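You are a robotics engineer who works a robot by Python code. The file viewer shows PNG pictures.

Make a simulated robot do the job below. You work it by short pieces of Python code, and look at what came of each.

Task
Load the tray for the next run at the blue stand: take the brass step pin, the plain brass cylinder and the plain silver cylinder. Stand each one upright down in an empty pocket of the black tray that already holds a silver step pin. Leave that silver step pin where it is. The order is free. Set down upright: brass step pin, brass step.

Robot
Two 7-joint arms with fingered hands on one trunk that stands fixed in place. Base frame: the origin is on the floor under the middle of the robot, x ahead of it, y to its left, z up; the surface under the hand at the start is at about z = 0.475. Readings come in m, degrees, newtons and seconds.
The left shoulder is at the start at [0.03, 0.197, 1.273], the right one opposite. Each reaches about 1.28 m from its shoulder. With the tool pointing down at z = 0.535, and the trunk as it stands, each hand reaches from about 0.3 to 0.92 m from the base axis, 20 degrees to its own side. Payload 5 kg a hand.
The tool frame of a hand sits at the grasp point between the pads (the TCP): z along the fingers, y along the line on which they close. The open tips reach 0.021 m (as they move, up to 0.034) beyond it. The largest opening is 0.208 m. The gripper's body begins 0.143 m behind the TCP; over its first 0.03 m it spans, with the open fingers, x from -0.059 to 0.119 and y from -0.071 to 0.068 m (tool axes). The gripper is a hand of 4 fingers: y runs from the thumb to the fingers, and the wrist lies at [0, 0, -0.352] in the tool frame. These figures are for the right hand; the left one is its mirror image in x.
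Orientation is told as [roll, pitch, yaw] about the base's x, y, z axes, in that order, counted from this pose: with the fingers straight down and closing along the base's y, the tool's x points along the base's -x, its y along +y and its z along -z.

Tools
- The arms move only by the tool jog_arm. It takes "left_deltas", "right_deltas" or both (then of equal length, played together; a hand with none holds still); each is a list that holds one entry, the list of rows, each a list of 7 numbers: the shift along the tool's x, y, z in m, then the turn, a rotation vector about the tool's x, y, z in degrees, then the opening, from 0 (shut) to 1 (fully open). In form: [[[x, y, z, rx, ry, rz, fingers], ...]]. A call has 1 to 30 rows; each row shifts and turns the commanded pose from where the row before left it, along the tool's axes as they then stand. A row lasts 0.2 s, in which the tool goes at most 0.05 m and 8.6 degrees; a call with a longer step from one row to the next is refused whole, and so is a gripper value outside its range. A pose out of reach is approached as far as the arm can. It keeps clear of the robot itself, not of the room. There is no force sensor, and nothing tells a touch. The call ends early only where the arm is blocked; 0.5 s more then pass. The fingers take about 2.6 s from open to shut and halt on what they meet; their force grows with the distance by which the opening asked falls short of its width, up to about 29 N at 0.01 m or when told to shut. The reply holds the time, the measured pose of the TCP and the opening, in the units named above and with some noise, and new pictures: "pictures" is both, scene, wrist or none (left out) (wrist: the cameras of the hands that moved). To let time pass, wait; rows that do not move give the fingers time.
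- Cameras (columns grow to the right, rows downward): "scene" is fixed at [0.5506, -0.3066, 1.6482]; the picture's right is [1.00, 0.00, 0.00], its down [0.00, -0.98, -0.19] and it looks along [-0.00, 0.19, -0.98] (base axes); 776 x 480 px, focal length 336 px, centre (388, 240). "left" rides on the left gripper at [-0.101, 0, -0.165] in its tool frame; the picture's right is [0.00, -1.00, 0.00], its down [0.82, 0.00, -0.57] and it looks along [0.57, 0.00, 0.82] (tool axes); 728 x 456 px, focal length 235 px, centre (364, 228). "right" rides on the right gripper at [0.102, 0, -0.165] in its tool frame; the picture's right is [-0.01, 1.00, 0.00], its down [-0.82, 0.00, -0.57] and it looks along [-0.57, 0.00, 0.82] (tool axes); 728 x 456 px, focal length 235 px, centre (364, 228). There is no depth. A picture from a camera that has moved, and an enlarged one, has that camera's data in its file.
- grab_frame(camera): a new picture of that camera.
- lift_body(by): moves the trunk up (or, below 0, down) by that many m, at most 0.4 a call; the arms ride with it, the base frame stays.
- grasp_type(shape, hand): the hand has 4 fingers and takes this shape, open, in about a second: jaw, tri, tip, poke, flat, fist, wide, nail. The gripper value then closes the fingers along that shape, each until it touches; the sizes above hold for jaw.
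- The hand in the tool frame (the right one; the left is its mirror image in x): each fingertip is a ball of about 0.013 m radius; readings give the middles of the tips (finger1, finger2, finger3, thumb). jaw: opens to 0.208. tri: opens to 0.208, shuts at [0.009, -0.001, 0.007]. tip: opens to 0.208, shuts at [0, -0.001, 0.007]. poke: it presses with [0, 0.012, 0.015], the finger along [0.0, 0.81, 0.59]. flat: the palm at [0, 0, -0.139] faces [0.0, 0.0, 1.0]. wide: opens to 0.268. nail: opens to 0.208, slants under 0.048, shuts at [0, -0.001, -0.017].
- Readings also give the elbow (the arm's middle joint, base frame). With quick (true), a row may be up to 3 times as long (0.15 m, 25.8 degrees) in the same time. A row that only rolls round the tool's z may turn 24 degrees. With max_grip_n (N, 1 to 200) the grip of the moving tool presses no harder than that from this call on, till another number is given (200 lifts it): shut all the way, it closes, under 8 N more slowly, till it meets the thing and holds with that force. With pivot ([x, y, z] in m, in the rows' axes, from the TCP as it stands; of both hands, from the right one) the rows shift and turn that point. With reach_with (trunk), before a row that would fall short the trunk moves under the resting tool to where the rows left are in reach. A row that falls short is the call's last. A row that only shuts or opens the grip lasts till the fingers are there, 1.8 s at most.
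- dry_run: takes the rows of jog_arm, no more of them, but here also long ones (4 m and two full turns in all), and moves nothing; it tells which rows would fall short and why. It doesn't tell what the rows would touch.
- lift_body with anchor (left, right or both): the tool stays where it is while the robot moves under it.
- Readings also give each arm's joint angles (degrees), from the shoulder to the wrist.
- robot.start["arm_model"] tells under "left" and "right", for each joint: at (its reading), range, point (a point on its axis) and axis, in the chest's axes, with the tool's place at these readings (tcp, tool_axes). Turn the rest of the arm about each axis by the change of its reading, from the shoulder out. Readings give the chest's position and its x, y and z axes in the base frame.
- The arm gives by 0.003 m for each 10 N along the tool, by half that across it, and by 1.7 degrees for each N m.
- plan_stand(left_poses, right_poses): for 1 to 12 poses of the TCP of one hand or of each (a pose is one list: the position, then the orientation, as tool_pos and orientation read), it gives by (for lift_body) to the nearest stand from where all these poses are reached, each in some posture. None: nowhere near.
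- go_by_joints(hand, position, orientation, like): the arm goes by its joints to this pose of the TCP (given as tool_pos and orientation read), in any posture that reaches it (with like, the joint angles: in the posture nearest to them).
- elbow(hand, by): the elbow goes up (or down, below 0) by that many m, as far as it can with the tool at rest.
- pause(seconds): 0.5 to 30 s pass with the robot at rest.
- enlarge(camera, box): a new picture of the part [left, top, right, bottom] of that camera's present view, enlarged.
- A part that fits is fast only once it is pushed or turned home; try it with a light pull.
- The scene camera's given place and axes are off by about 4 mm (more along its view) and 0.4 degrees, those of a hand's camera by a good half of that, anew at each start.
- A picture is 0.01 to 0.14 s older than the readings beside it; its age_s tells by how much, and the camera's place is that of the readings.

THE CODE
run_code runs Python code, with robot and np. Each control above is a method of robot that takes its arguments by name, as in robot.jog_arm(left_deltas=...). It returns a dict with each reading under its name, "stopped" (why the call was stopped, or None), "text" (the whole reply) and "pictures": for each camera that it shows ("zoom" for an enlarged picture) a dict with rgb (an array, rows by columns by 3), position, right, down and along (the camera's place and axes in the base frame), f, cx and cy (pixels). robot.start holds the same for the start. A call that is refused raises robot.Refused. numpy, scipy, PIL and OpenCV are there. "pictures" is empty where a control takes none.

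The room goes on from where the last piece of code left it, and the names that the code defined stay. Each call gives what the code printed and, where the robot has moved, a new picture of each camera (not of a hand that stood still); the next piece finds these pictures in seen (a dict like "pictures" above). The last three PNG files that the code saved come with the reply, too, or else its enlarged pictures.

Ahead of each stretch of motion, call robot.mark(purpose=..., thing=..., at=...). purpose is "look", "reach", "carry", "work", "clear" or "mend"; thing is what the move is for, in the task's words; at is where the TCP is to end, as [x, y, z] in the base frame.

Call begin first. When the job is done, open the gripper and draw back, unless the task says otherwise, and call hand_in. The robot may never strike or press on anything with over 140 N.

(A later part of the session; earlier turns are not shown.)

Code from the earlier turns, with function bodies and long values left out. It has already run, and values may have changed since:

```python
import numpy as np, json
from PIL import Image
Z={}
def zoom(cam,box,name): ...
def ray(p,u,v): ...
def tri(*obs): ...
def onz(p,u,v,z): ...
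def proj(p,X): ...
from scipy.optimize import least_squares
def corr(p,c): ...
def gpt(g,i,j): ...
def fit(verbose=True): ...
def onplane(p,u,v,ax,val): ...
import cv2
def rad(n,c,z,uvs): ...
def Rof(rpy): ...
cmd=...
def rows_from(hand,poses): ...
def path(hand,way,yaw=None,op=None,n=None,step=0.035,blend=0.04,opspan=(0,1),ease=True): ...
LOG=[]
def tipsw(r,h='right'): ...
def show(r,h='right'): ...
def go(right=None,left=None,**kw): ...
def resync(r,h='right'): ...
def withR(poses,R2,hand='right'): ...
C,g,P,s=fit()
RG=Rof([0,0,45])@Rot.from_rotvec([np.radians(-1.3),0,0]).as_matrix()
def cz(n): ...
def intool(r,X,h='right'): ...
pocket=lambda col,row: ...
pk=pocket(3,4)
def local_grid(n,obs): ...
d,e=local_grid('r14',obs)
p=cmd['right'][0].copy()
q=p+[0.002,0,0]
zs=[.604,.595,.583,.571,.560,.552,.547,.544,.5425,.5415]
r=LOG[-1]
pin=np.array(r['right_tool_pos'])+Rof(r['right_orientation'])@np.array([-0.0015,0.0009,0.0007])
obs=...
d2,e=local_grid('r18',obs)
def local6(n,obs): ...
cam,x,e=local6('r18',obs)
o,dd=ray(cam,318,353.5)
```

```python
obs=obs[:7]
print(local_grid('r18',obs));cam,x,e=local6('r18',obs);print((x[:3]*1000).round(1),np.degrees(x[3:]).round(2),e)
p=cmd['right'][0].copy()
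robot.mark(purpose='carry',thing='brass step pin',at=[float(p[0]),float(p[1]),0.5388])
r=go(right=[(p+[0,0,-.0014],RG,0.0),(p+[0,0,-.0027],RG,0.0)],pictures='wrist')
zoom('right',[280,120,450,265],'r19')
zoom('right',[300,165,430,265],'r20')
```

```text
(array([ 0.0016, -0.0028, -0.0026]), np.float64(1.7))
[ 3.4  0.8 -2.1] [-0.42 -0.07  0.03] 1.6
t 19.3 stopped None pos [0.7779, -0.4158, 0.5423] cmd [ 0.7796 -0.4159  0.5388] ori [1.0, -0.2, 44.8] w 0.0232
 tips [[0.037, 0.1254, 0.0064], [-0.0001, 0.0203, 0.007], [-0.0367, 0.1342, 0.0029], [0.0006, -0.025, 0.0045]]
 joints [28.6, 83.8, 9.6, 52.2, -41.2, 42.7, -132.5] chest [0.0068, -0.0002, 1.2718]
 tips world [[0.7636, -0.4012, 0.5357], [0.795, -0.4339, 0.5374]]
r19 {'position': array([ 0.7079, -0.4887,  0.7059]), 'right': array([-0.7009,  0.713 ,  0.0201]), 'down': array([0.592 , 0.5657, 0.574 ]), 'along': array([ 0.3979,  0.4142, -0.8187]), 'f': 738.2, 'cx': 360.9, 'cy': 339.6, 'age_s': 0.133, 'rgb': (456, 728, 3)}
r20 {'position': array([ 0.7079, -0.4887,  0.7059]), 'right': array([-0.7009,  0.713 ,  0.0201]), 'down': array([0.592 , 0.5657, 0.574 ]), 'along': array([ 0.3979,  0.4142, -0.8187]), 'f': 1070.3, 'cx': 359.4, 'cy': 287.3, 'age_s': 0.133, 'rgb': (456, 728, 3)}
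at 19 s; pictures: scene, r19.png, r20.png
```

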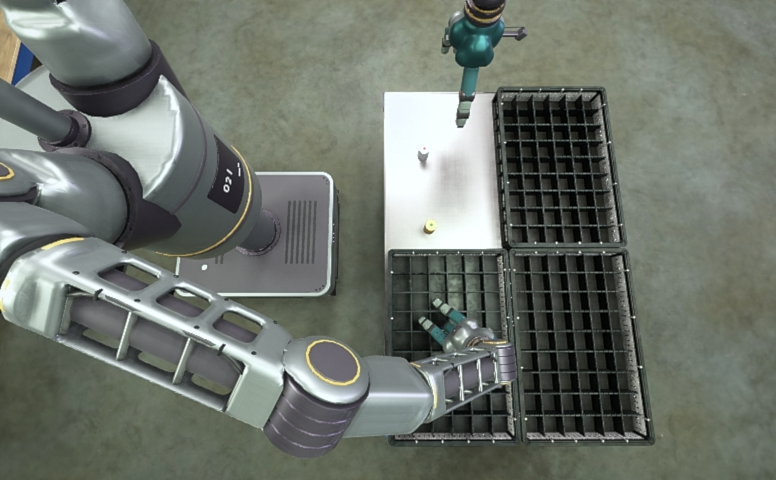

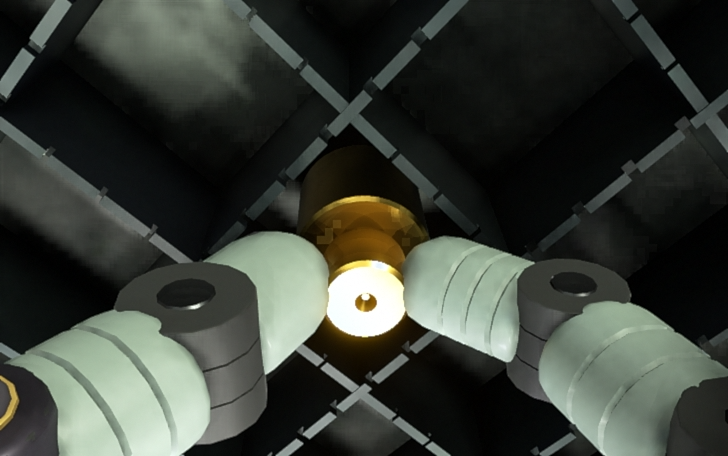

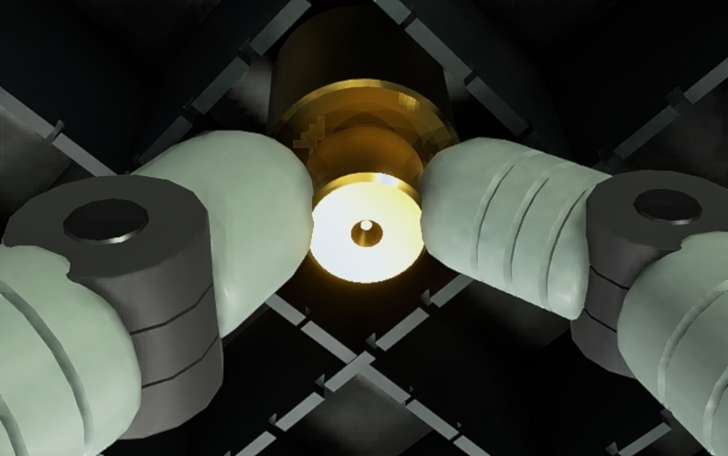

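```python
p=cmd['right'][0].copy()
at=lambda z:np.r_[p[:2],z]
W=lambda w:w/0.208
robot.mark(purpose='clear',thing='brass step pin',at=[float(p[0]),float(p[1]),0.60])
r=go(right=[(at(.5418),RG,0.0),(at(.5418),RG,W(.0262)),(at(.5455),RG,W(.032)),(at(.553),RG,W(.039)),(at(.567),RG,W(.048)),(at(.585),RG,W(.056)),(at(.60),RG,W(.06))],pictures='wrist')
zoom('right',[280,100,450,245],'r21')
```

```text
t 21.2 stopped None pos [0.7763, -0.4173, 0.6011] cmd [ 0.7796 -0.4159  0.6   ] ori [1.0, -0.2, 44.8] w 0.0593
 tips [[0.0369, 0.1633, -0.0192], [-0.0002, 0.0424, 0.0087], [-0.0362, 0.1637, -0.0185], [0.0003, -0.0446, 0.0056]]
 joints [27.9, 76.7, 9.4, 60.0, -41.1, 42.5, -130.4] chest [0.0068, -0.0001, 1.2717]
 tips world [[0.7465, -0.387, 0.5931], [0.8075, -0.4491, 0.5947]]
r21 {'position': array([ 0.7052, -0.4891,  0.7635]), 'right': array([-0.7012,  0.7127,  0.0198]), 'down': array([0.5908, 0.5652, 0.5758]), 'along': array([ 0.3992,  0.4154, -0.8173]), 'f': 738.2, 'cx': 360.9, 'cy': 402.5, 'age_s': 0.117, 'rgb': (456, 728, 3)}
at 21 s; pictures: scene, right, r21.png
```

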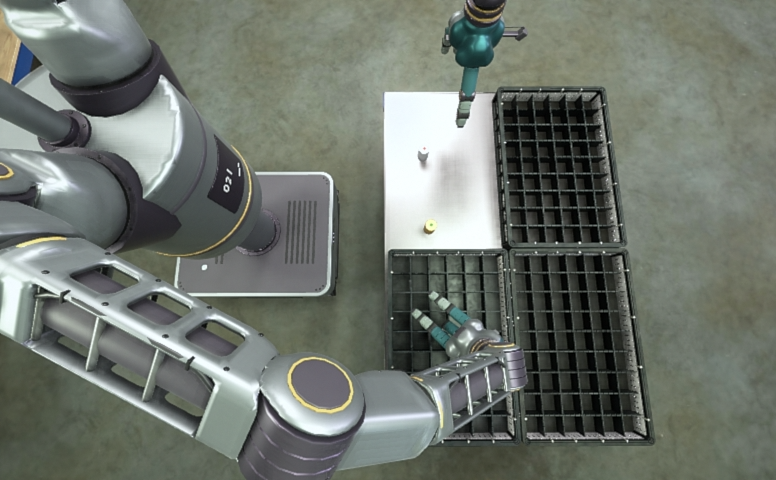

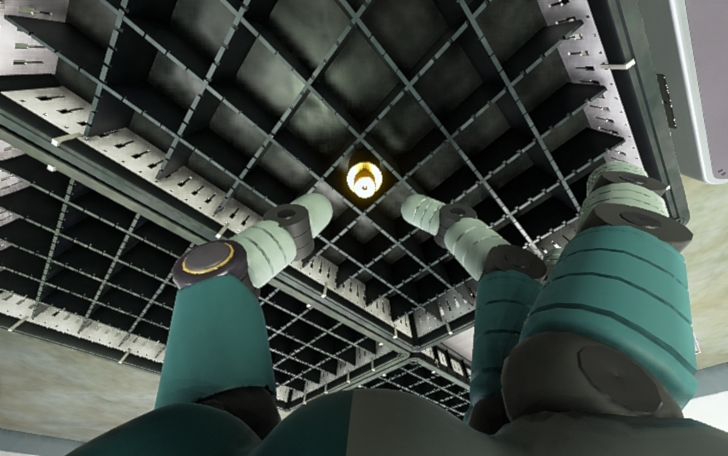

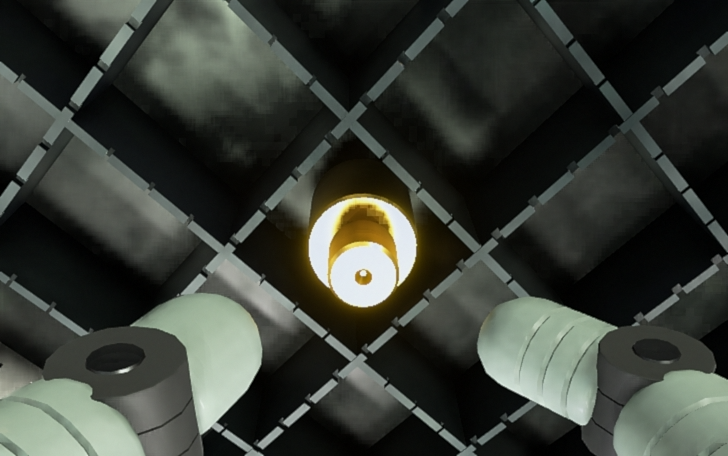

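```python
print('pin before/after release',tri((cz('r19'),365.5,302),(cz('r21'),363.5,277)))
print(local_grid('r21',[(3,5,348,119),(4,5,225,253),(3,4,482,254),(4,4,358,362),(4,6,64,118),(2,4,629,123)]))
def dot(n,col):
    im=Z[n]['rgb'].astype(int);R_,G_,B_=im[...,0],im[...,1],im[...,2]
    m=((G_-R_>35)&(G_-B_>25)&(G_>90)) if col=='g' else ((R_-G_>70)&(R_-B_>70)&(abs(G_-B_)<30))
    k,lab,st,ce=cv2.connectedComponentsWithStats(m.astype(np.uint8))
    i=1+np.argmax(st[1:,4]);return float(ce[i][0]+.5),float(ce[i][1]+.5),int(st[i,4])
print(dot('r10','g'),dot('r6','g'),dot('r11','r'),dot('r7','r'))
print(tri((cz('r10'),*dot('r10','g')[:2]),(cz('r6'),*dot('r6','g')[:2]),(cz('l5'),443,294.5),(cz('s1'),392.7,380)))
tg=np.array([0.6972,-0.0333,0.5413])-RG@np.array([-0.001,0.002,0.0])
robot.mark(purpose='reach',thing='plain brass cylinder',at=[float(v) for v in tg])
p=cmd['right'][0]
pp=path('right',[[p[0]-.012,p[1]+.06,0.635],[tg[0],tg[1]-.005,0.635],[tg[0],tg[1],0.585]],op=W(.060),step=0.042,blend=[0.05,0.045],n=15)
print(np.array([q[0] for q in pp]).round(3))
r=go(right=pp,pictures='wrist')
zoom('right',[295,130,435,240],'r22')
zoom('left',[520,140,600,210],'l11')
```

```text
pin before/after release (array([ 0.7805, -0.4105,  0.5359]), [0.0011, 0.0011])
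(array([ 0.0003, -0.0015, -0.0026]), np.float64(1.9))
(273.50944206008586, 303.1844062947067, 3495) (264.6884156729131, 287.3238500851789, 2935) (350.29715864246253, 355.95224940805053, 1267) (368.7047619047619, 304.465873015873, 1260)
(array([ 0.6972, -0.0338,  0.541 ]), [0.0004, 0.0006, 0.0002, 0.0003])
[[ 0.779 -0.412  0.603]
 [ 0.776 -0.399  0.61 ]
 [ 0.772 -0.377  0.621]
 [ 0.765 -0.343  0.631]
 [ 0.757 -0.307  0.635]
 [ 0.749 -0.27   0.635]
 [ 0.74  -0.233  0.635]
 [ 0.732 -0.196  0.635]
 [ 0.724 -0.159  0.635]
 [ 0.716 -0.122  0.635]
 [ 0.708 -0.085  0.635]
 [ 0.701 -0.052  0.626]
 [ 0.698 -0.039  0.605]
 [ 0.698 -0.036  0.59 ]
 [ 0.698 -0.035  0.585]]
t 25.4 stopped None pos [0.6971, -0.0363, 0.5863] cmd [ 0.6979 -0.0354  0.585 ] ori [1.1, -0.1, 44.8] w 0.06
 tips [[0.0379, 0.1642, -0.0199], [0.0, 0.0433, 0.0082], [-0.0362, 0.1637, -0.0185], [0.0003, -0.0446, 0.0056]]
 joints [-2.6, 80.2, 0.1, 80.1, -44.1, 28.2, -91.4] chest [0.0065, 0.0019, 1.2712]
 tips world [[0.6665, -0.0055, 0.5789], [0.7282, -0.0681, 0.5798]]
r22 {'position': array([ 0.6272, -0.1103,  0.7494]), 'right': array([-0.7019,  0.7119,  0.0203]), 'down': array([0.5916, 0.567 , 0.5731]), 'along': array([ 0.3966,  0.4143, -0.8192]), 'f': 973.0, 'cx': 359.9, 'cy': 406.3, 'age_s': 0.119, 'rgb': (456, 728, 3)}
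l11 {'position': array([0.8609, 0.3333, 0.9412]), 'right': array([ 3.1e-03, -1.0e+00, -4.0e-04]), 'down': array([-0.819 , -0.0027,  0.5739]), 'along': array([-0.5739, -0.0014, -0.819 ]), 'f': 1529.1, 'cx': -912.8, 'cy': 573.3, 'age_s': 0.13, 'rgb': (456, 728, 3)}
at 25 s; pictures: scene, right, r22.png, l11.png
```

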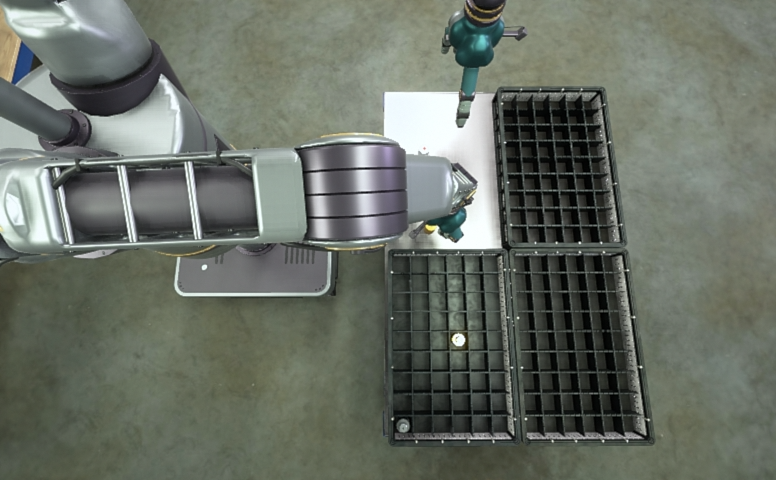

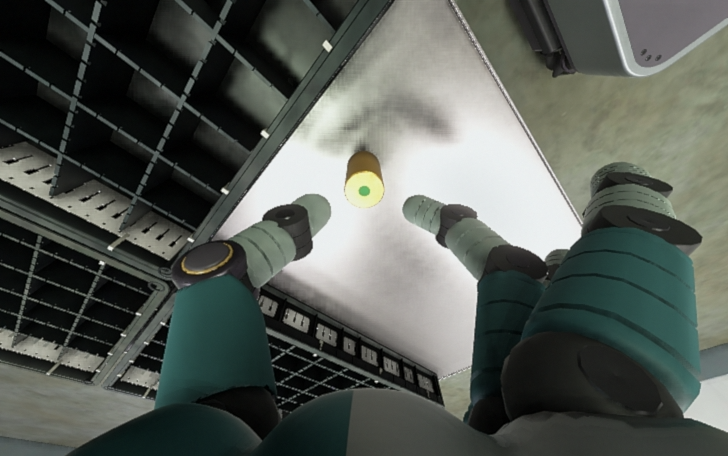

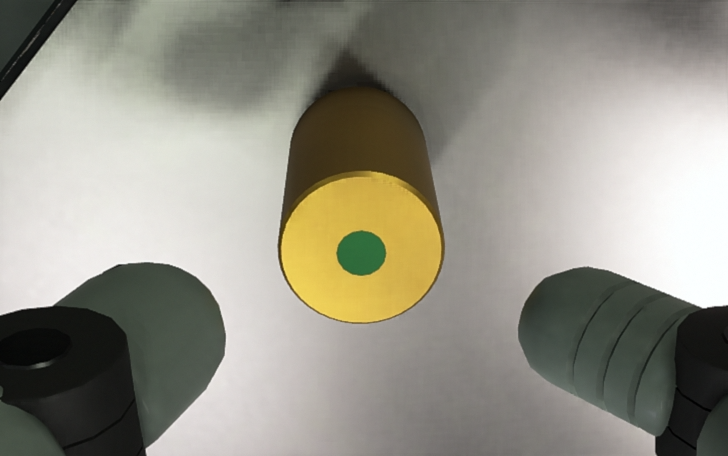

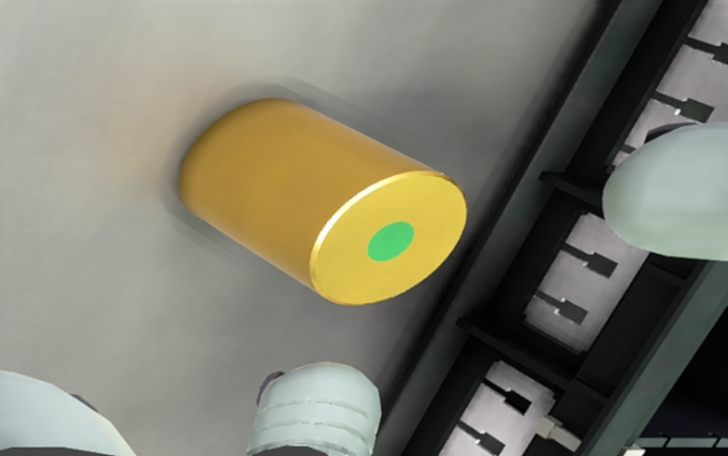

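```python
d19,_=local_grid('r19',[(3,5,350,112),(4,4,364,390),(2,4,704,116)])
d21,_=local_grid('r21',[(3,5,348,119),(4,5,225,253),(3,4,482,254),(4,4,358,362),(4,6,64,118),(2,4,629,123)])
for h in (.012,.0145,.017):
    print(h,onz(cz('r19'),365.5,302,g[2]+d19[2]+h)-d19-pk,onz(cz('r21'),363.5,277,g[2]+d21[2]+h)-d21-pk)
zoom('scene',[430,320,490,360],'s7')
a=tri((cz('r22'),*dot('r22','g')[:2]),(cz('l11'),*dot('l11','g')[:2]));print(a,intool(LOG[-1],a[0]))
print(tri((cz('r22'),*dot('r22','g')[:2]),(cz('r10'),*dot('r10','g')[:2])),tri((cz('r22'),*dot('r22','g')[:2]),(cz('r6'),*dot('r6','g')[:2])))
for z in (.539,.541,.543): print(z,onz(cz('r22'),*dot('r22','g')[:2],z),np.linalg.norm(onz(cz('r22'),278.5,248,z-.001)-onz(cz('r22'),445,248,z-.001)))
print('thumb',tri((cz('r22'),153,336),(cz('l11'),660,198)),'finger',tri((cz('r22'),582,331),(cz('l11'),330,412)),tipsw(LOG[-1])[[3,1]])
```

```text
0.012 [0.00103897 0.00389788 0.01204404] [0.00013897 0.00459788 0.01204404]
0.0145 [-6.10294181e-05  2.79788245e-03  1.45440444e-02] [-0.00076103  0.00379788  0.01454404]
0.017 [-0.00116103  0.00159788  0.01704404] [-0.00156103  0.00289788  0.01704404]
s7 {'position': array([ 0.5506, -0.3066,  1.6482]), 'right': array([1.    , 0.0018, 0.    ]), 'down': array([ 0.0017, -0.9827, -0.1853]), 'along': array([-3.000e-04,  1.853e-01, -9.827e-01]), 'f': 4029.3, 'cx': -476.0, 'cy': -960.0, 'age_s': 0.107, 'rgb': (480, 776, 3)}
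(array([ 0.6962, -0.0346,  0.5391]), [0.0019, 0.0019]) [-0.0005  0.0009  0.0472]
(array([ 0.6983, -0.0351,  0.5392]), [0.0006, 0.0006]) (array([ 0.699 , -0.0345,  0.5379]), [0.0008, 0.0008])
0.539 [ 0.6979 -0.0355  0.539 ] 0.03946289396382378
0.541 [ 0.6972 -0.0362  0.541 ] 0.03918009698813927
0.543 [ 0.6965 -0.0369  0.543 ] 0.038683976010746385
thumb (array([ 0.7246, -0.0646,  0.5764]), [0.0038, 0.0038]) finger (array([ 0.6642, -0.0051,  0.5796]), [0.0015, 0.0015]) [[ 0.72824027 -0.06806819  0.57984431]
 [ 0.66649316 -0.00546049  0.57893277]]
at 25 s; pictures: s7.png
```

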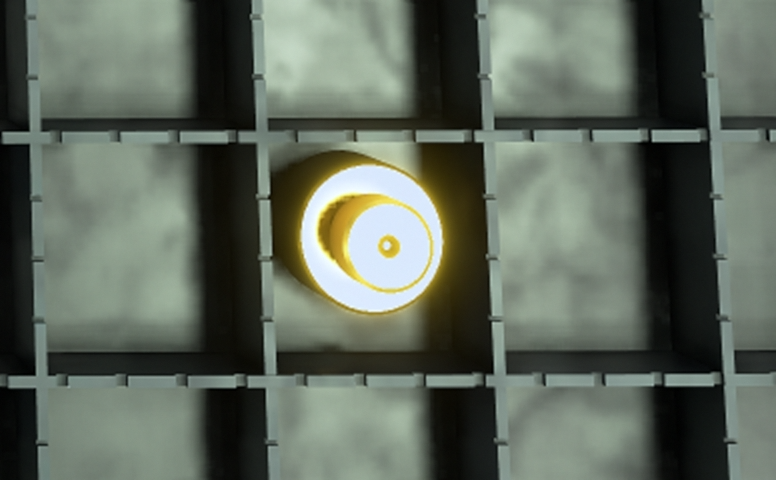

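```python
tg=np.array([0.6982,-0.0373,0.5398])
robot.mark(purpose='reach',thing='plain brass cylinder',at=[float(v) for v in tg])
r=go(right=path('right',[tg],op=W(.053),n=5),pictures='wrist')
zoom('right',[300,165,430,265],'r23')
zoom('left',[520,140,600,210],'l12')
a=tri((cz('r23'),*dot('r23','g')[:2]),(cz('l12'),*dot('l12','g')[:2]));print(a,intool(r,a[0]),dot('r23','g'))
```

```text
t 26.6 stopped None pos [0.6959, -0.0379, 0.5421] cmd [ 0.6982 -0.0373  0.5398] ori [1.3, 0.0, 44.7] w 0.0526
 tips [[0.037, 0.1635, -0.0185], [0.0006, 0.0388, 0.0079], [-0.0365, 0.1645, -0.0196], [-0.0003, -0.0417, 0.0061]]
 joints [-1.3, 85.0, -0.2, 75.7, -44.6, 27.5, -92.0] chest [0.0066, 0.002, 1.2712]
 tips world [[0.6681, -0.0106, 0.5351], [0.7253, -0.0672, 0.5351]]
r23 {'position': array([ 0.6254, -0.1133,  0.7049]), 'right': array([-0.7007,  0.7131,  0.0232]), 'down': array([0.5951, 0.5662, 0.5703]), 'along': array([ 0.3936,  0.4135, -0.8211]), 'f': 1070.3, 'cx': 359.4, 'cy': 287.3, 'age_s': 0.136, 'rgb': (456, 728, 3)}
l12 {'position': array([0.8608, 0.3334, 0.9413]), 'right': array([ 3.2e-03, -1.0e+00, -5.0e-04]), 'down': array([-0.8192, -0.0029,  0.5735]), 'along': array([-0.5735, -0.0014, -0.8192]), 'f': 1529.1, 'cx': -912.8, 'cy': 573.3, 'age_s': 0.114, 'rgb': (456, 728, 3)}
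(array([ 0.6959, -0.0357,  0.5383]), [0.0021, 0.0021]) [-0.0015  0.0015  0.0038] (364.0631536604988, 241.3724859211585, 2486)
at 27 s; pictures: scene, right, r23.png, l12.png
```

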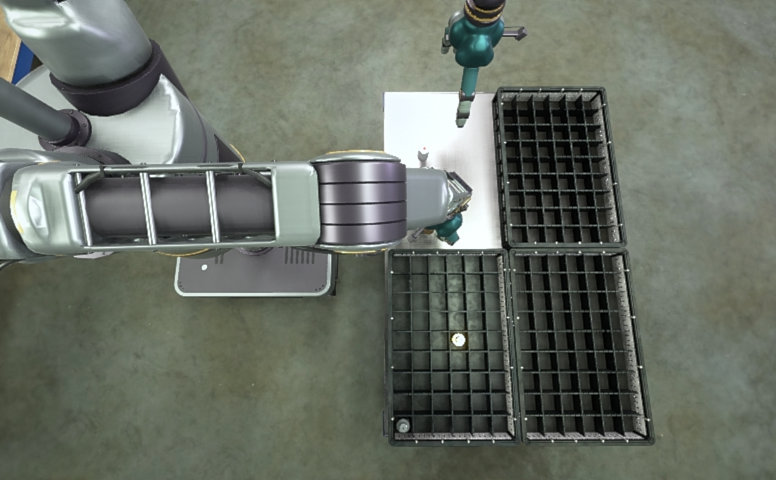

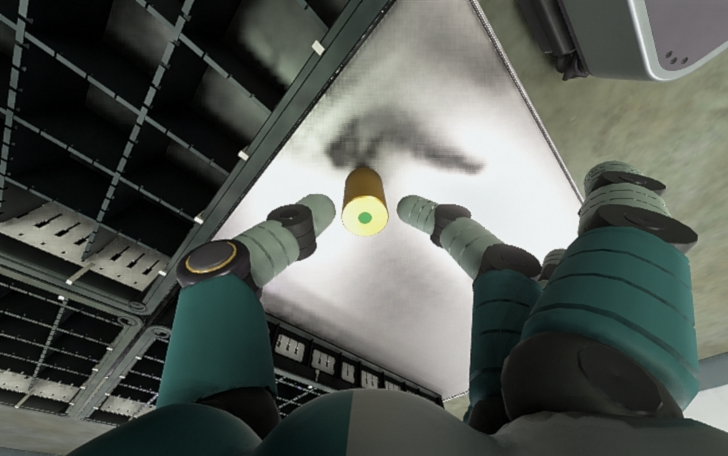

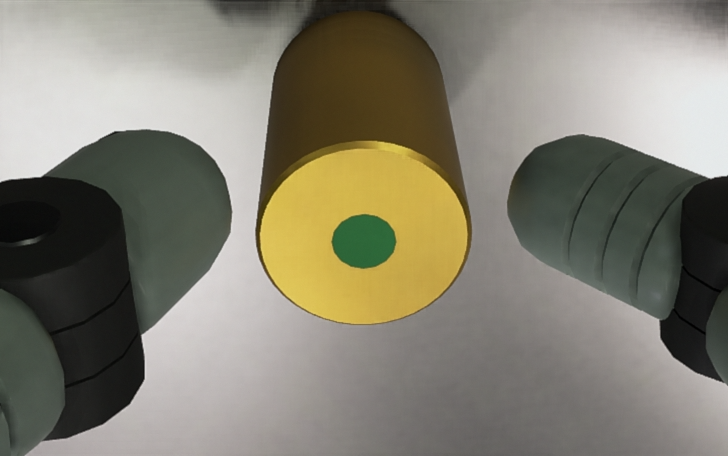

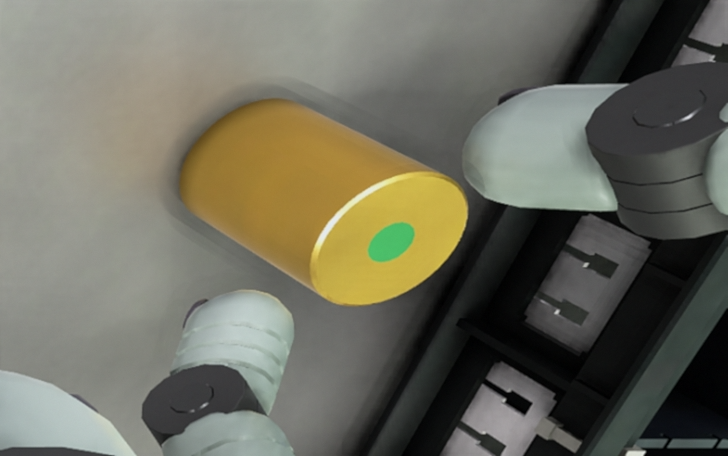

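```python
p=cmd['right'][0]+np.array([0.0018,0.0007,-0.0026])
robot.mark(purpose='reach',thing='plain brass cylinder',at=[float(v) for v in p])
r=go(right=[(p,RG,W(.050)),(p,RG,W(.045)),(p,RG,0.0)],max_grip_n=27,pictures='wrist')
zoom('right',[300,165,430,265],'r24')
zoom('left',[520,140,600,210],'l13')
a=tri((cz('r24'),*dot('r24','g')[:2]),(cz('l13'),*dot('l13','g')[:2]));print(a,intool(r,a[0]),dot('r24','g'))
```

```text
t 29.0 stopped None pos [0.6959, -0.0379, 0.5374] cmd [ 0.7    -0.0366  0.5372] ori [1.3, -0.2, 44.8] w 0.0356
 tips [[0.0373, 0.1345, 0.0029], [-0.0001, 0.0294, 0.0075], [-0.0368, 0.1308, 0.0017], [-0.0004, -0.0331, 0.0049]]
 joints [-1.3, 85.5, -0.2, 75.2, -44.6, 27.4, -92.0] chest [0.0067, 0.0019, 1.2711]
 tips world [[0.6752, -0.0168, 0.5306], [0.7194, -0.061, 0.5318]]
r24 {'position': array([ 0.6268, -0.111 ,  0.6999]), 'right': array([-0.6994,  0.7144,  0.0225]), 'down': array([0.5948, 0.5643, 0.5727]), 'along': array([ 0.3964,  0.4138, -0.8195]), 'f': 1070.3, 'cx': 359.4, 'cy': 287.3, 'age_s': 0.12, 'rgb': (456, 728, 3)}
l13 {'position': array([0.8609, 0.3333, 0.9411]), 'right': array([ 3.1e-03, -1.0e+00, -4.0e-04]), 'down': array([-0.8189, -0.0028,  0.574 ]), 'along': array([-0.5739, -0.0014, -0.8189]), 'f': 1529.1, 'cx': -912.8, 'cy': 573.3, 'age_s': 0.132, 'rgb': (456, 728, 3)}
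(array([ 0.6958, -0.0345,  0.5391]), [0.0016, 0.0016]) [-0.0023  0.0025 -0.0016] (370.3550669216061, 246.3282982791587, 2615)
at 29 s; pictures: scene, right, r24.png, l13.png
```

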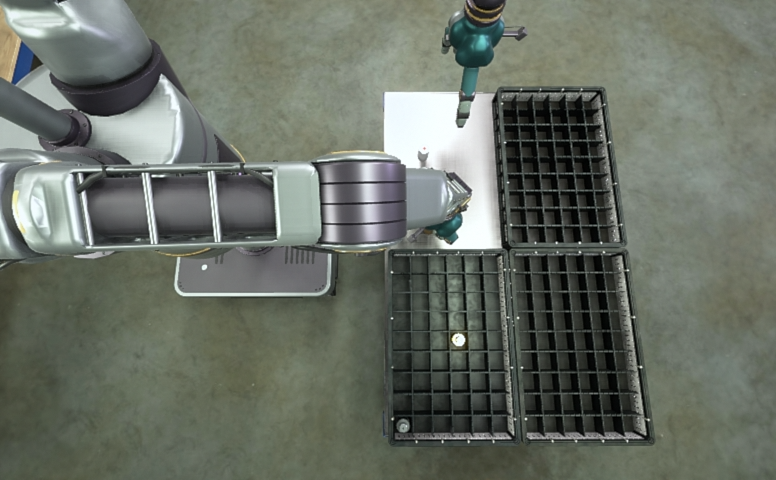

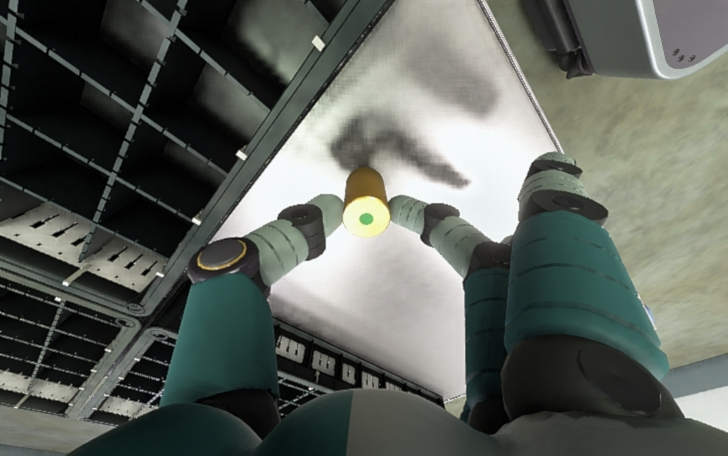

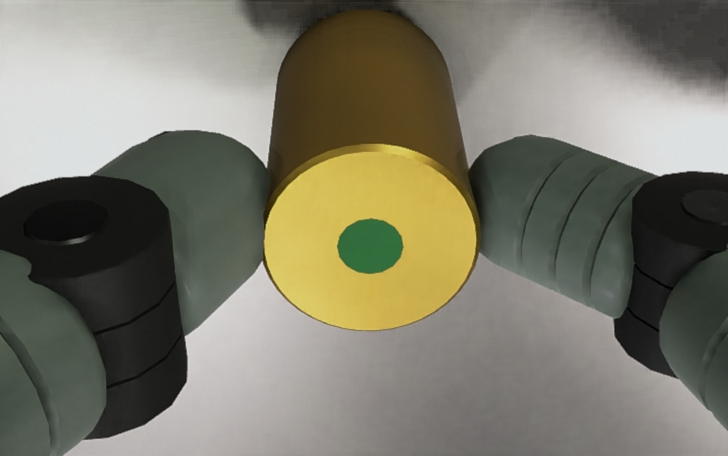

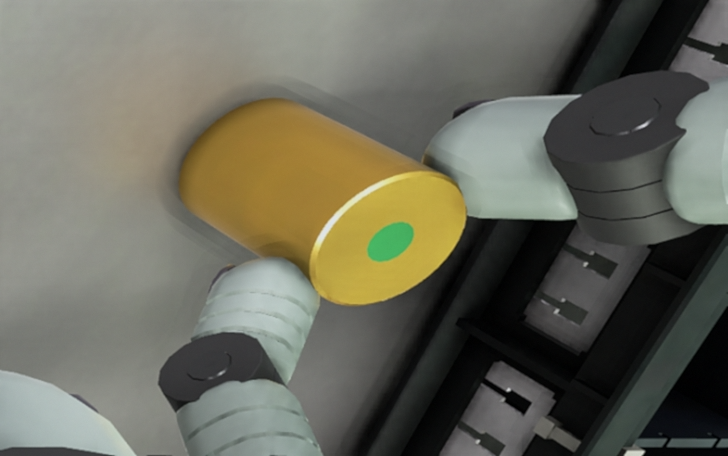

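```python
pk=pocket(3,3)
dl=np.array([0.0012,-0.002,0])   # local offset of the grid seen by the hand camera
want=pk+dl+RG[:,1]*0.002
end=np.r_[(want-RG@np.array([-0.0025,0.002,0]))[:2],0.607]+np.array([0.002,0.0005,0])
robot.mark(purpose='carry',thing='plain brass cylinder',at=[float(end[0]),float(end[1]),0.544])
p=cmd['right'][0]
pp=path('right',[[p[0],p[1],0.648],[end[0],end[1],0.648],end],step=0.03,blend=[0.055,0.038],n=21)
print(np.array([q[0] for q in pp]).round(3))
r=go(right=pp,pictures='wrist')
zoom('right',[280,100,450,245],'r25')
zoom('right',[300,165,430,265],'r26')
```

```text
[[ 0.7   -0.037  0.54 ]
 [ 0.7   -0.037  0.548]
 [ 0.7   -0.037  0.561]
 [ 0.7   -0.037  0.58 ]
 [ 0.7   -0.037  0.604]
 [ 0.703 -0.047  0.63 ]
 [ 0.708 -0.069  0.645]
 [ 0.715 -0.096  0.648]
 [ 0.722 -0.124  0.648]
 [ 0.729 -0.151  0.648]
 [ 0.736 -0.179  0.648]
 [ 0.742 -0.206  0.648]
 [ 0.749 -0.233  0.648]
 [ 0.756 -0.261  0.648]
 [ 0.763 -0.288  0.648]
 [ 0.77  -0.315  0.648]
 [ 0.776 -0.338  0.644]
 [ 0.779 -0.351  0.631]
 [ 0.78  -0.354  0.618]
 [ 0.78  -0.355  0.61 ]
 [ 0.78  -0.355  0.607]]
t 33.7 stopped None pos [0.7759, -0.355, 0.6063] cmd [ 0.7797 -0.3547  0.607 ] ori [1.3, 0.0, 44.8] w 0.0356
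 tips [[0.0373, 0.1345, 0.0029], [-0.0001, 0.0294, 0.0075], [-0.0367, 0.1253, 0.0058], [-0.0004, -0.0331, 0.0049]]
 joints [23.4, 75.7, 8.0, 64.5, -41.5, 40.9, -124.4] chest [0.0079, -0.0003, 1.2693]
 tips world [[0.7551, -0.334, 0.5995], [0.7994, -0.3781, 0.6007]]
r25 {'position': array([ 0.7069, -0.427 ,  0.7717]), 'right': array([-0.7021,  0.7117,  0.0237]), 'down': array([0.5938, 0.5668, 0.571 ]), 'along': array([ 0.3929,  0.4149, -0.8206]), 'f': 738.2, 'cx': 360.9, 'cy': 402.5, 'age_s': 0.122, 'rgb': (456, 728, 3)}
r26 {'position': array([ 0.7069, -0.427 ,  0.7717]), 'right': array([-0.7021,  0.7117,  0.0237]), 'down': array([0.5938, 0.5668, 0.571 ]), 'along': array([ 0.3929,  0.4149, -0.8206]), 'f': 1070.3, 'cx': 359.4, 'cy': 287.3, 'age_s': 0.122, 'rgb': (456, 728, 3)}
at 34 s; pictures: scene, right, r25.png, r26.png
```

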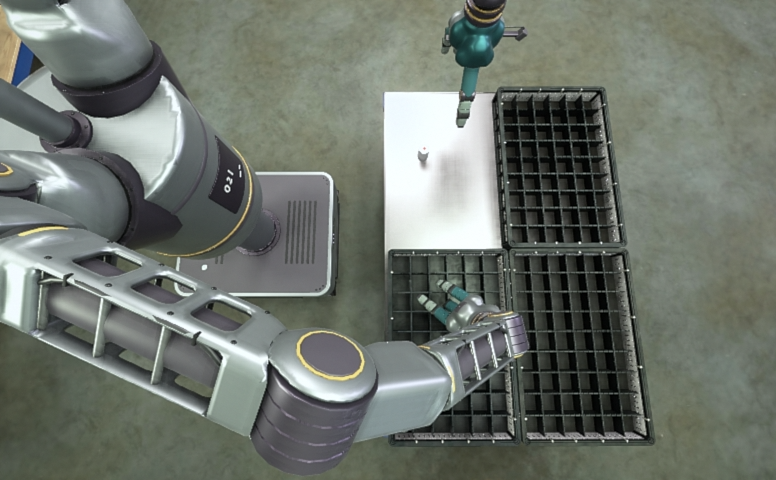

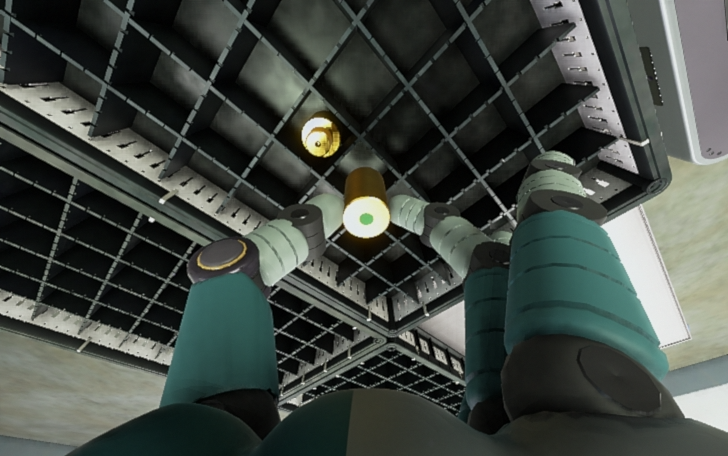

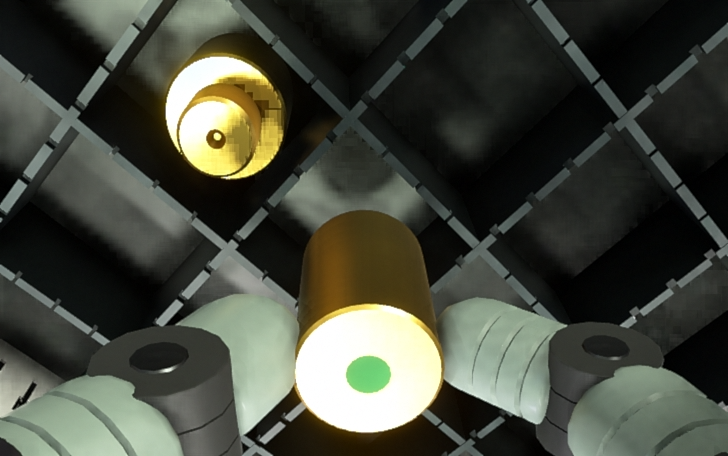

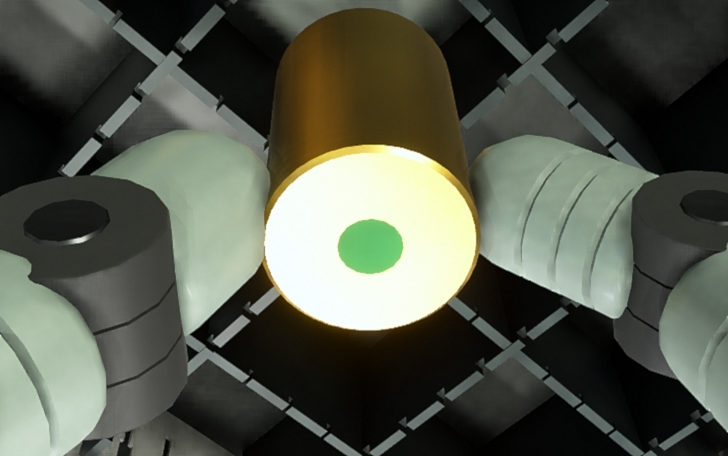

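```python
obs=[(3,4,350,116),(4,4,229,246),(3,3,481,247),(4,5,71,116),(2,3,627,119),(4,2,468,445)]
d,e=local_grid('r25',obs);print(d,e)
def top_from_size(n,u,v,wpx,dia=.0395):
    c=cz(n);dep=dia*c['f']/wpx-.0008
    return np.array(c['position'])+dep*(c['along']+c['right']*(u-c['cx'])/c['f']+c['down']*(v-c['cy'])/c['f'])
top=top_from_size('r26',370.4,246.4,481-262);print(top.round(4),intool(LOG[-1],top),'rel pocket',(top-pk-d).round(4),(RG.T@(top-pk-d)*[1,1,0]).round(4))
im=Z['r25']['rgb'].copy()
for dz,rr in ((-.001,.01975),(-.0635,.01975)):
    th=np.linspace(0,2*np.pi,60);X=top+np.c_[rr*np.cos(th),rr*np.sin(th),np.full(60,dz)]
    cv2.polylines(im,[proj(cz('r25'),X).round().astype(np.int32)],True,(255,0,0),1)
Image.fromarray(im).save('o.png')
```

```text
[-0.0002 -0.0016  0.0003] 2.0
[ 0.7775 -0.3503  0.609 ] [-0.0044  0.0023 -0.0026] rel pocket [-0.0006  0.0027  0.0789] [-0.0015  0.0041 -0.    ]
at 34 s; pictures: o.png
```

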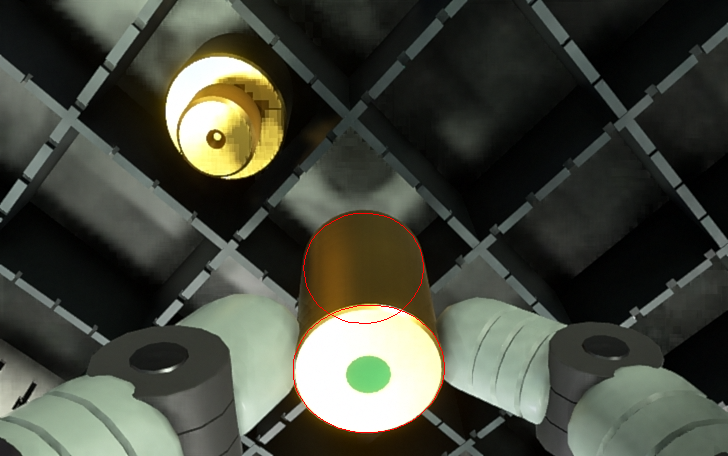

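```python
p=cmd['right'][0].copy()
zs=[.603,.594,.582,.570,.560,.552,.547,.544,.5425]
robot.mark(purpose='carry',thing='plain brass cylinder',at=[float(p[0]),float(p[1]),0.5425])
r=go(right=[(np.r_[p[:2],z],RG,0.0) for z in zs],pictures='wrist')
zoom('right',[200,30,580,270],'r27')
zoom('right',[300,165,430,265],'r28')
```

```text
t 35.9 stopped None pos [0.7791, -0.3575, 0.5507] cmd [ 0.7797 -0.3547  0.5425] ori [0.3, 0.0, 44.6] w 0.0363
 tips [[0.0373, 0.1345, 0.0029], [-0.0002, 0.03, 0.008], [-0.0367, 0.1253, 0.0058], [-0.0003, -0.0311, 0.0041]]
 joints [23.9, 82.0, 7.2, 58.3, -42.2, 39.4, -124.9] chest [0.0057, -0.0005, 1.2691]
 tips world [[0.7581, -0.336, 0.5429], [0.8011, -0.3794, 0.5464]]
r27 {'position': array([ 0.7083, -0.4278,  0.715 ]), 'right': array([-0.6992,  0.7149,  0.0046]), 'down': array([0.5883, 0.5716, 0.572 ]), 'along': array([ 0.4063,  0.4026, -0.8203]), 'f': 446.0, 'cx': 314.6, 'cy': 376.2, 'age_s': 0.14, 'rgb': (456, 728, 3)}
r28 {'position': array([ 0.7083, -0.4278,  0.715 ]), 'right': array([-0.6992,  0.7149,  0.0046]), 'down': array([0.5883, 0.5716, 0.572 ]), 'along': array([ 0.4063,  0.4026, -0.8203]), 'f': 1070.3, 'cx': 359.4, 'cy': 287.3, 'age_s': 0.14, 'rgb': (456, 728, 3)}
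at 36 s; pictures: scene, right, r27.png, r28.png
```

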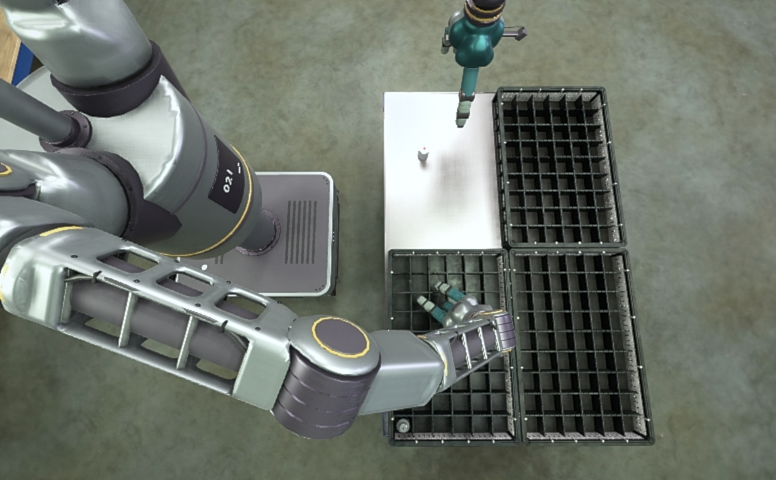

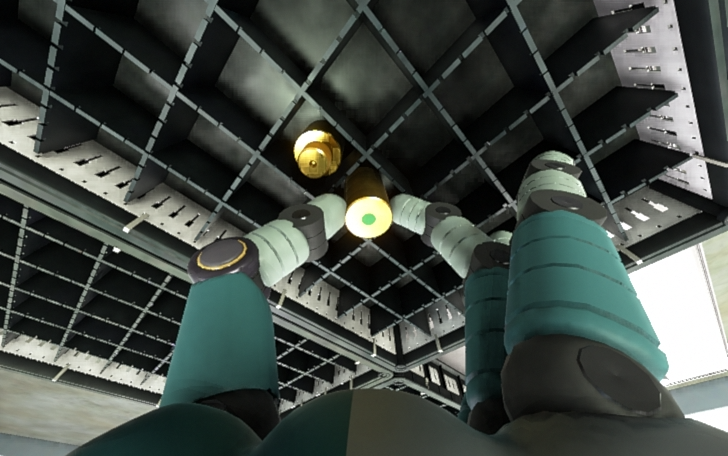

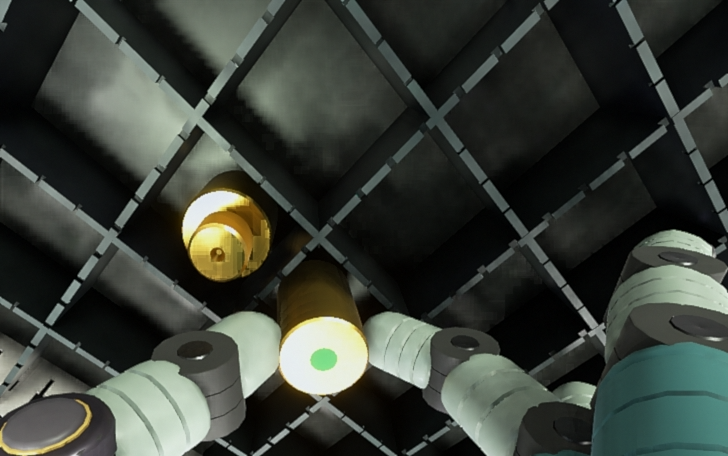

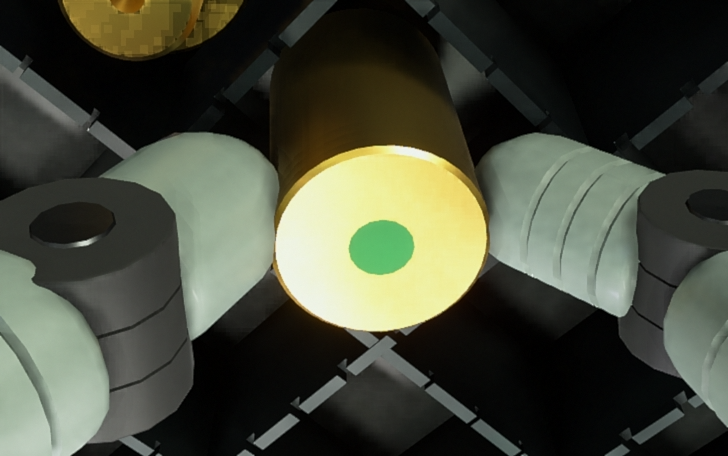

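```python
obs=[(3,4,319,238),(4,3,324,400),(2,3,526,237),(2,4,436,119),(3,5,196,118),(1,3,674,119),(4,5,110,238)]
d27,e=local_grid('r27',obs);print(d27,e)
cam,x,e=local6('r27',obs);print((x[:3]*1000).round(1),np.degrees(x[3:]).round(2),e)
top=top_from_size('r28',381.5,247,489-274);print('cyl top rel pocket',(top-pk-d27).round(4),intool(LOG[-1],top))
def shifted(n,d):
    c=cz(n);c['position']=c['position']-d;return c
ds7,e=local_grid('s7',[(3,4,263,137),(4,4,489,136),(3,5,270,381),(4,5,499,380),(2,4,36,138),(2,5,42,382),(5,4,714,135),(5,5,728,379)]);print(ds7,e)
a=tri((shifted('r27',d27),217.5,255),(shifted('r25',d),215.5,138.5),(shifted('r21',d21),363.5,277),(shifted('s7',ds7),388.5,246.5));print('pin top',a,a[0][2]-g[2])
print('pin top by size',np.linalg.norm(onz(shifted('r21',d21),329,274,a[0][2]-.001)-onz(shifted('r21',d21),398,274,a[0][2]-.001)))
zoom('right',[290,175,370,245],'r29')
```

```text
[ 0.0018 -0.002  -0.0026] 1.5
[ 0.3 -0.8 -2.4] [-0.65  0.53  0.47] 0.9
cyl top rel pocket [0.0014 0.0028 0.0222] [-0.0066  0.0032  0.0014]
[ 0.0006 -0.0003 -0.0015] 0.9
pin top (array([ 0.778 , -0.4099,  0.5434]), [0.0, 0.0004, 0.0002, 0.0003]) 0.013644044380789366
pin top by size 0.02270088104017112
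r29 {'position': array([ 0.7083, -0.4278,  0.715 ]), 'right': array([-0.6992,  0.7149,  0.0046]), 'down': array([0.5883, 0.5716, 0.572 ]), 'along': array([ 0.4063,  0.4026, -0.8203]), 'f': 1529.1, 'cx': 585.5, 'cy': 345.3, 'age_s': 0.14, 'rgb': (456, 728, 3)}
at 36 s; pictures: r29.png
```

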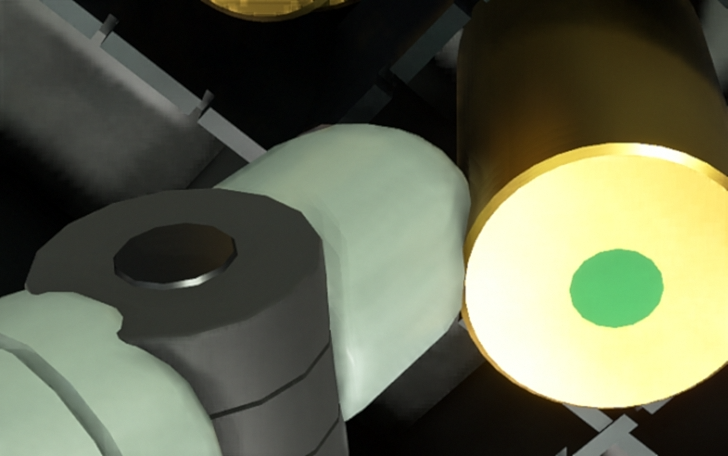

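```python
p=cmd['right'][0].copy();at=lambda z:np.r_[p[:2],z]
robot.mark(purpose='carry',thing='plain brass cylinder',at=[float(p[0]),float(p[1]),0.550])
r=go(right=[(at(.547),RG,0.0),(at(.550),RG,0.0)],max_grip_n=5,pictures='wrist')
zoom('right',[300,165,430,265],'r30');print(dot('r28','g'),dot('r30','g'))
```

```text
t 36.8 stopped None pos [0.7782, -0.3558, 0.5519] cmd [ 0.7797 -0.3547  0.55  ] ori [0.9, 0.1, 44.6] w 0.0348
 tips [[0.0365, 0.1337, 0.0045], [0.0002, 0.0298, 0.0084], [-0.0371, 0.1244, 0.0062], [0.0004, -0.033, 0.0046]]
 joints [24.0, 81.9, 7.6, 58.2, -41.8, 40.2, -125.5] chest [0.0065, 0.0004, 1.2687]
 tips world [[0.757, -0.3346, 0.544], [0.801, -0.3795, 0.5468]]
r30 {'position': array([ 0.7074, -0.428 ,  0.7175]), 'right': array([-0.7006,  0.7134,  0.0181]), 'down': array([0.5938, 0.5686, 0.5693]), 'along': array([ 0.3958,  0.4095, -0.8219]), 'f': 1070.3, 'cx': 359.4, 'cy': 287.3, 'age_s': 0.124, 'rgb': (456, 728, 3)}
(381.55498036415565, 247.45573009639415, 2801) (375.75072780203783, 243.91339155749637, 2748)
at 37 s; pictures: scene, r30.png
```

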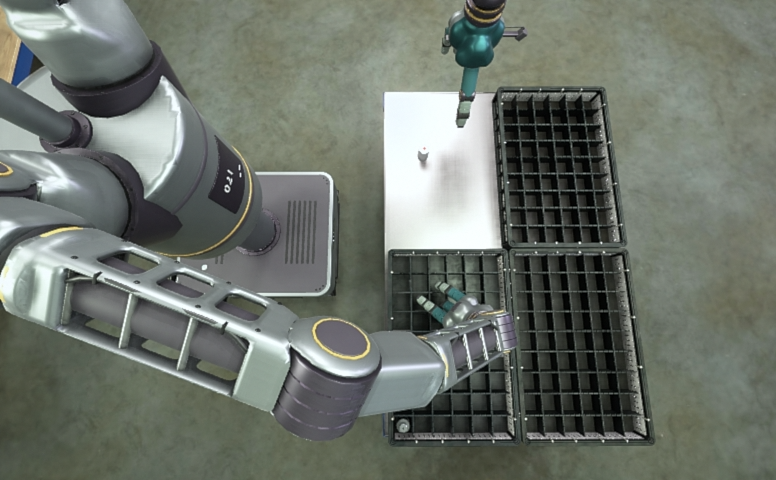

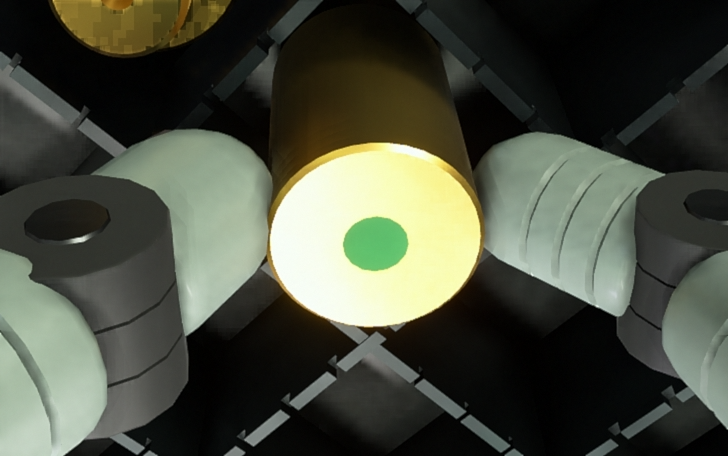

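```python
r=go(right=[(at(.550),RG,0.0)],max_grip_n=3,pictures='wrist')
zoom('right',[300,165,430,265],'r31');print(dot('r31','g'))
```

```text
t 37.5 stopped None pos [0.7783, -0.3558, 0.552] cmd [ 0.7797 -0.3547  0.55  ] ori [1.3, 0.1, 44.8] w 0.0362
 tips [[0.0369, 0.1429, -0.0026], [0.0003, 0.0303, 0.0081], [-0.0371, 0.1352, 0.0018], [0.0004, -0.033, 0.0046]]
 joints [24.2, 82.0, 7.9, 57.8, -41.7, 40.6, -126.0] chest [0.0065, 0.0003, 1.2688]
 tips world [[0.7566, -0.3344, 0.5446], [0.8012, -0.3794, 0.5467]]
r31 {'position': array([ 0.7085, -0.4286,  0.7168]), 'right': array([-0.7004,  0.7134,  0.0213]), 'down': array([0.5943, 0.5664, 0.5708]), 'along': array([ 0.3952,  0.4125, -0.8208]), 'f': 1070.3, 'cx': 359.4, 'cy': 287.3, 'age_s': 0.124, 'rgb': (456, 728, 3)}
(369.62961409395973, 231.3515100671141, 2384)
at 37 s; pictures: scene, r31.png
```

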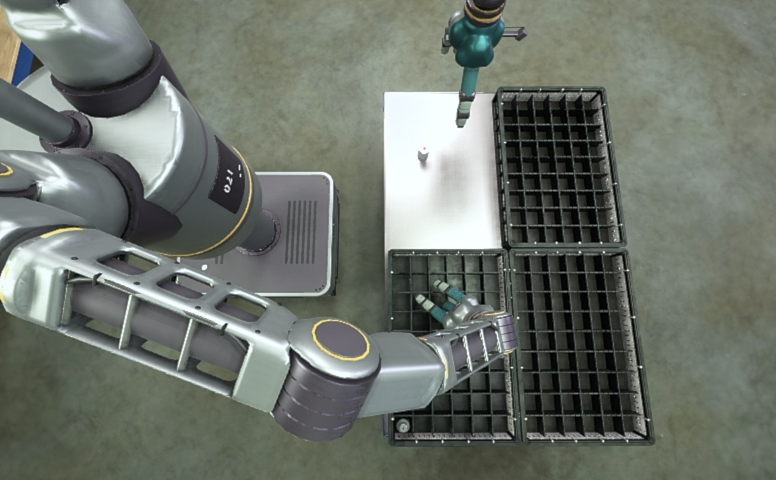

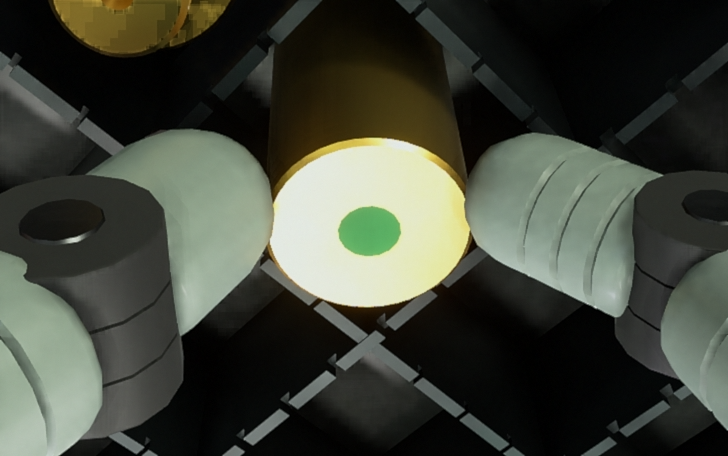

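```python
robot.mark(purpose='clear',thing='plain brass cylinder',at=[float(p[0]),float(p[1]),0.60])
r=go(right=[(at(.550),RG,W(.043)),(at(.555),RG,W(.048)),(at(.567),RG,W(.054)),(at(.585),RG,W(.06)),(at(.60),RG,W(.06))],max_grip_n=27,pictures='wrist')
zoom('right',[280,100,450,245],'r32');print(dot('r32','g'))
```

```text
t 39.7 stopped None pos [0.7787, -0.3559, 0.6013] cmd [ 0.7797 -0.3547  0.6   ] ori [1.3, 0.0, 44.8] w 0.0605
 tips [[0.0372, 0.1637, -0.0185], [0.0003, 0.0431, 0.0075], [-0.0376, 0.16, -0.0151], [0.0002, -0.0454, 0.0056]]
 joints [23.5, 76.5, 8.1, 63.5, -41.4, 41.0, -124.8] chest [0.0068, 0.0003, 1.2688]
 tips world [[0.748, -0.3254, 0.5948], [0.8105, -0.3882, 0.5947]]
r32 {'position': array([ 0.7095, -0.43  ,  0.7648]), 'right': array([-0.702 ,  0.7117,  0.0233]), 'down': array([0.5931, 0.5663, 0.5723]), 'along': array([ 0.3942,  0.4156, -0.8197]), 'f': 738.2, 'cx': 360.9, 'cy': 402.5, 'age_s': 0.142, 'rgb': (456, 728, 3)}
(366.63269639065817, 269.4416135881104, 942)
at 40 s; pictures: scene, right, r32.png
```

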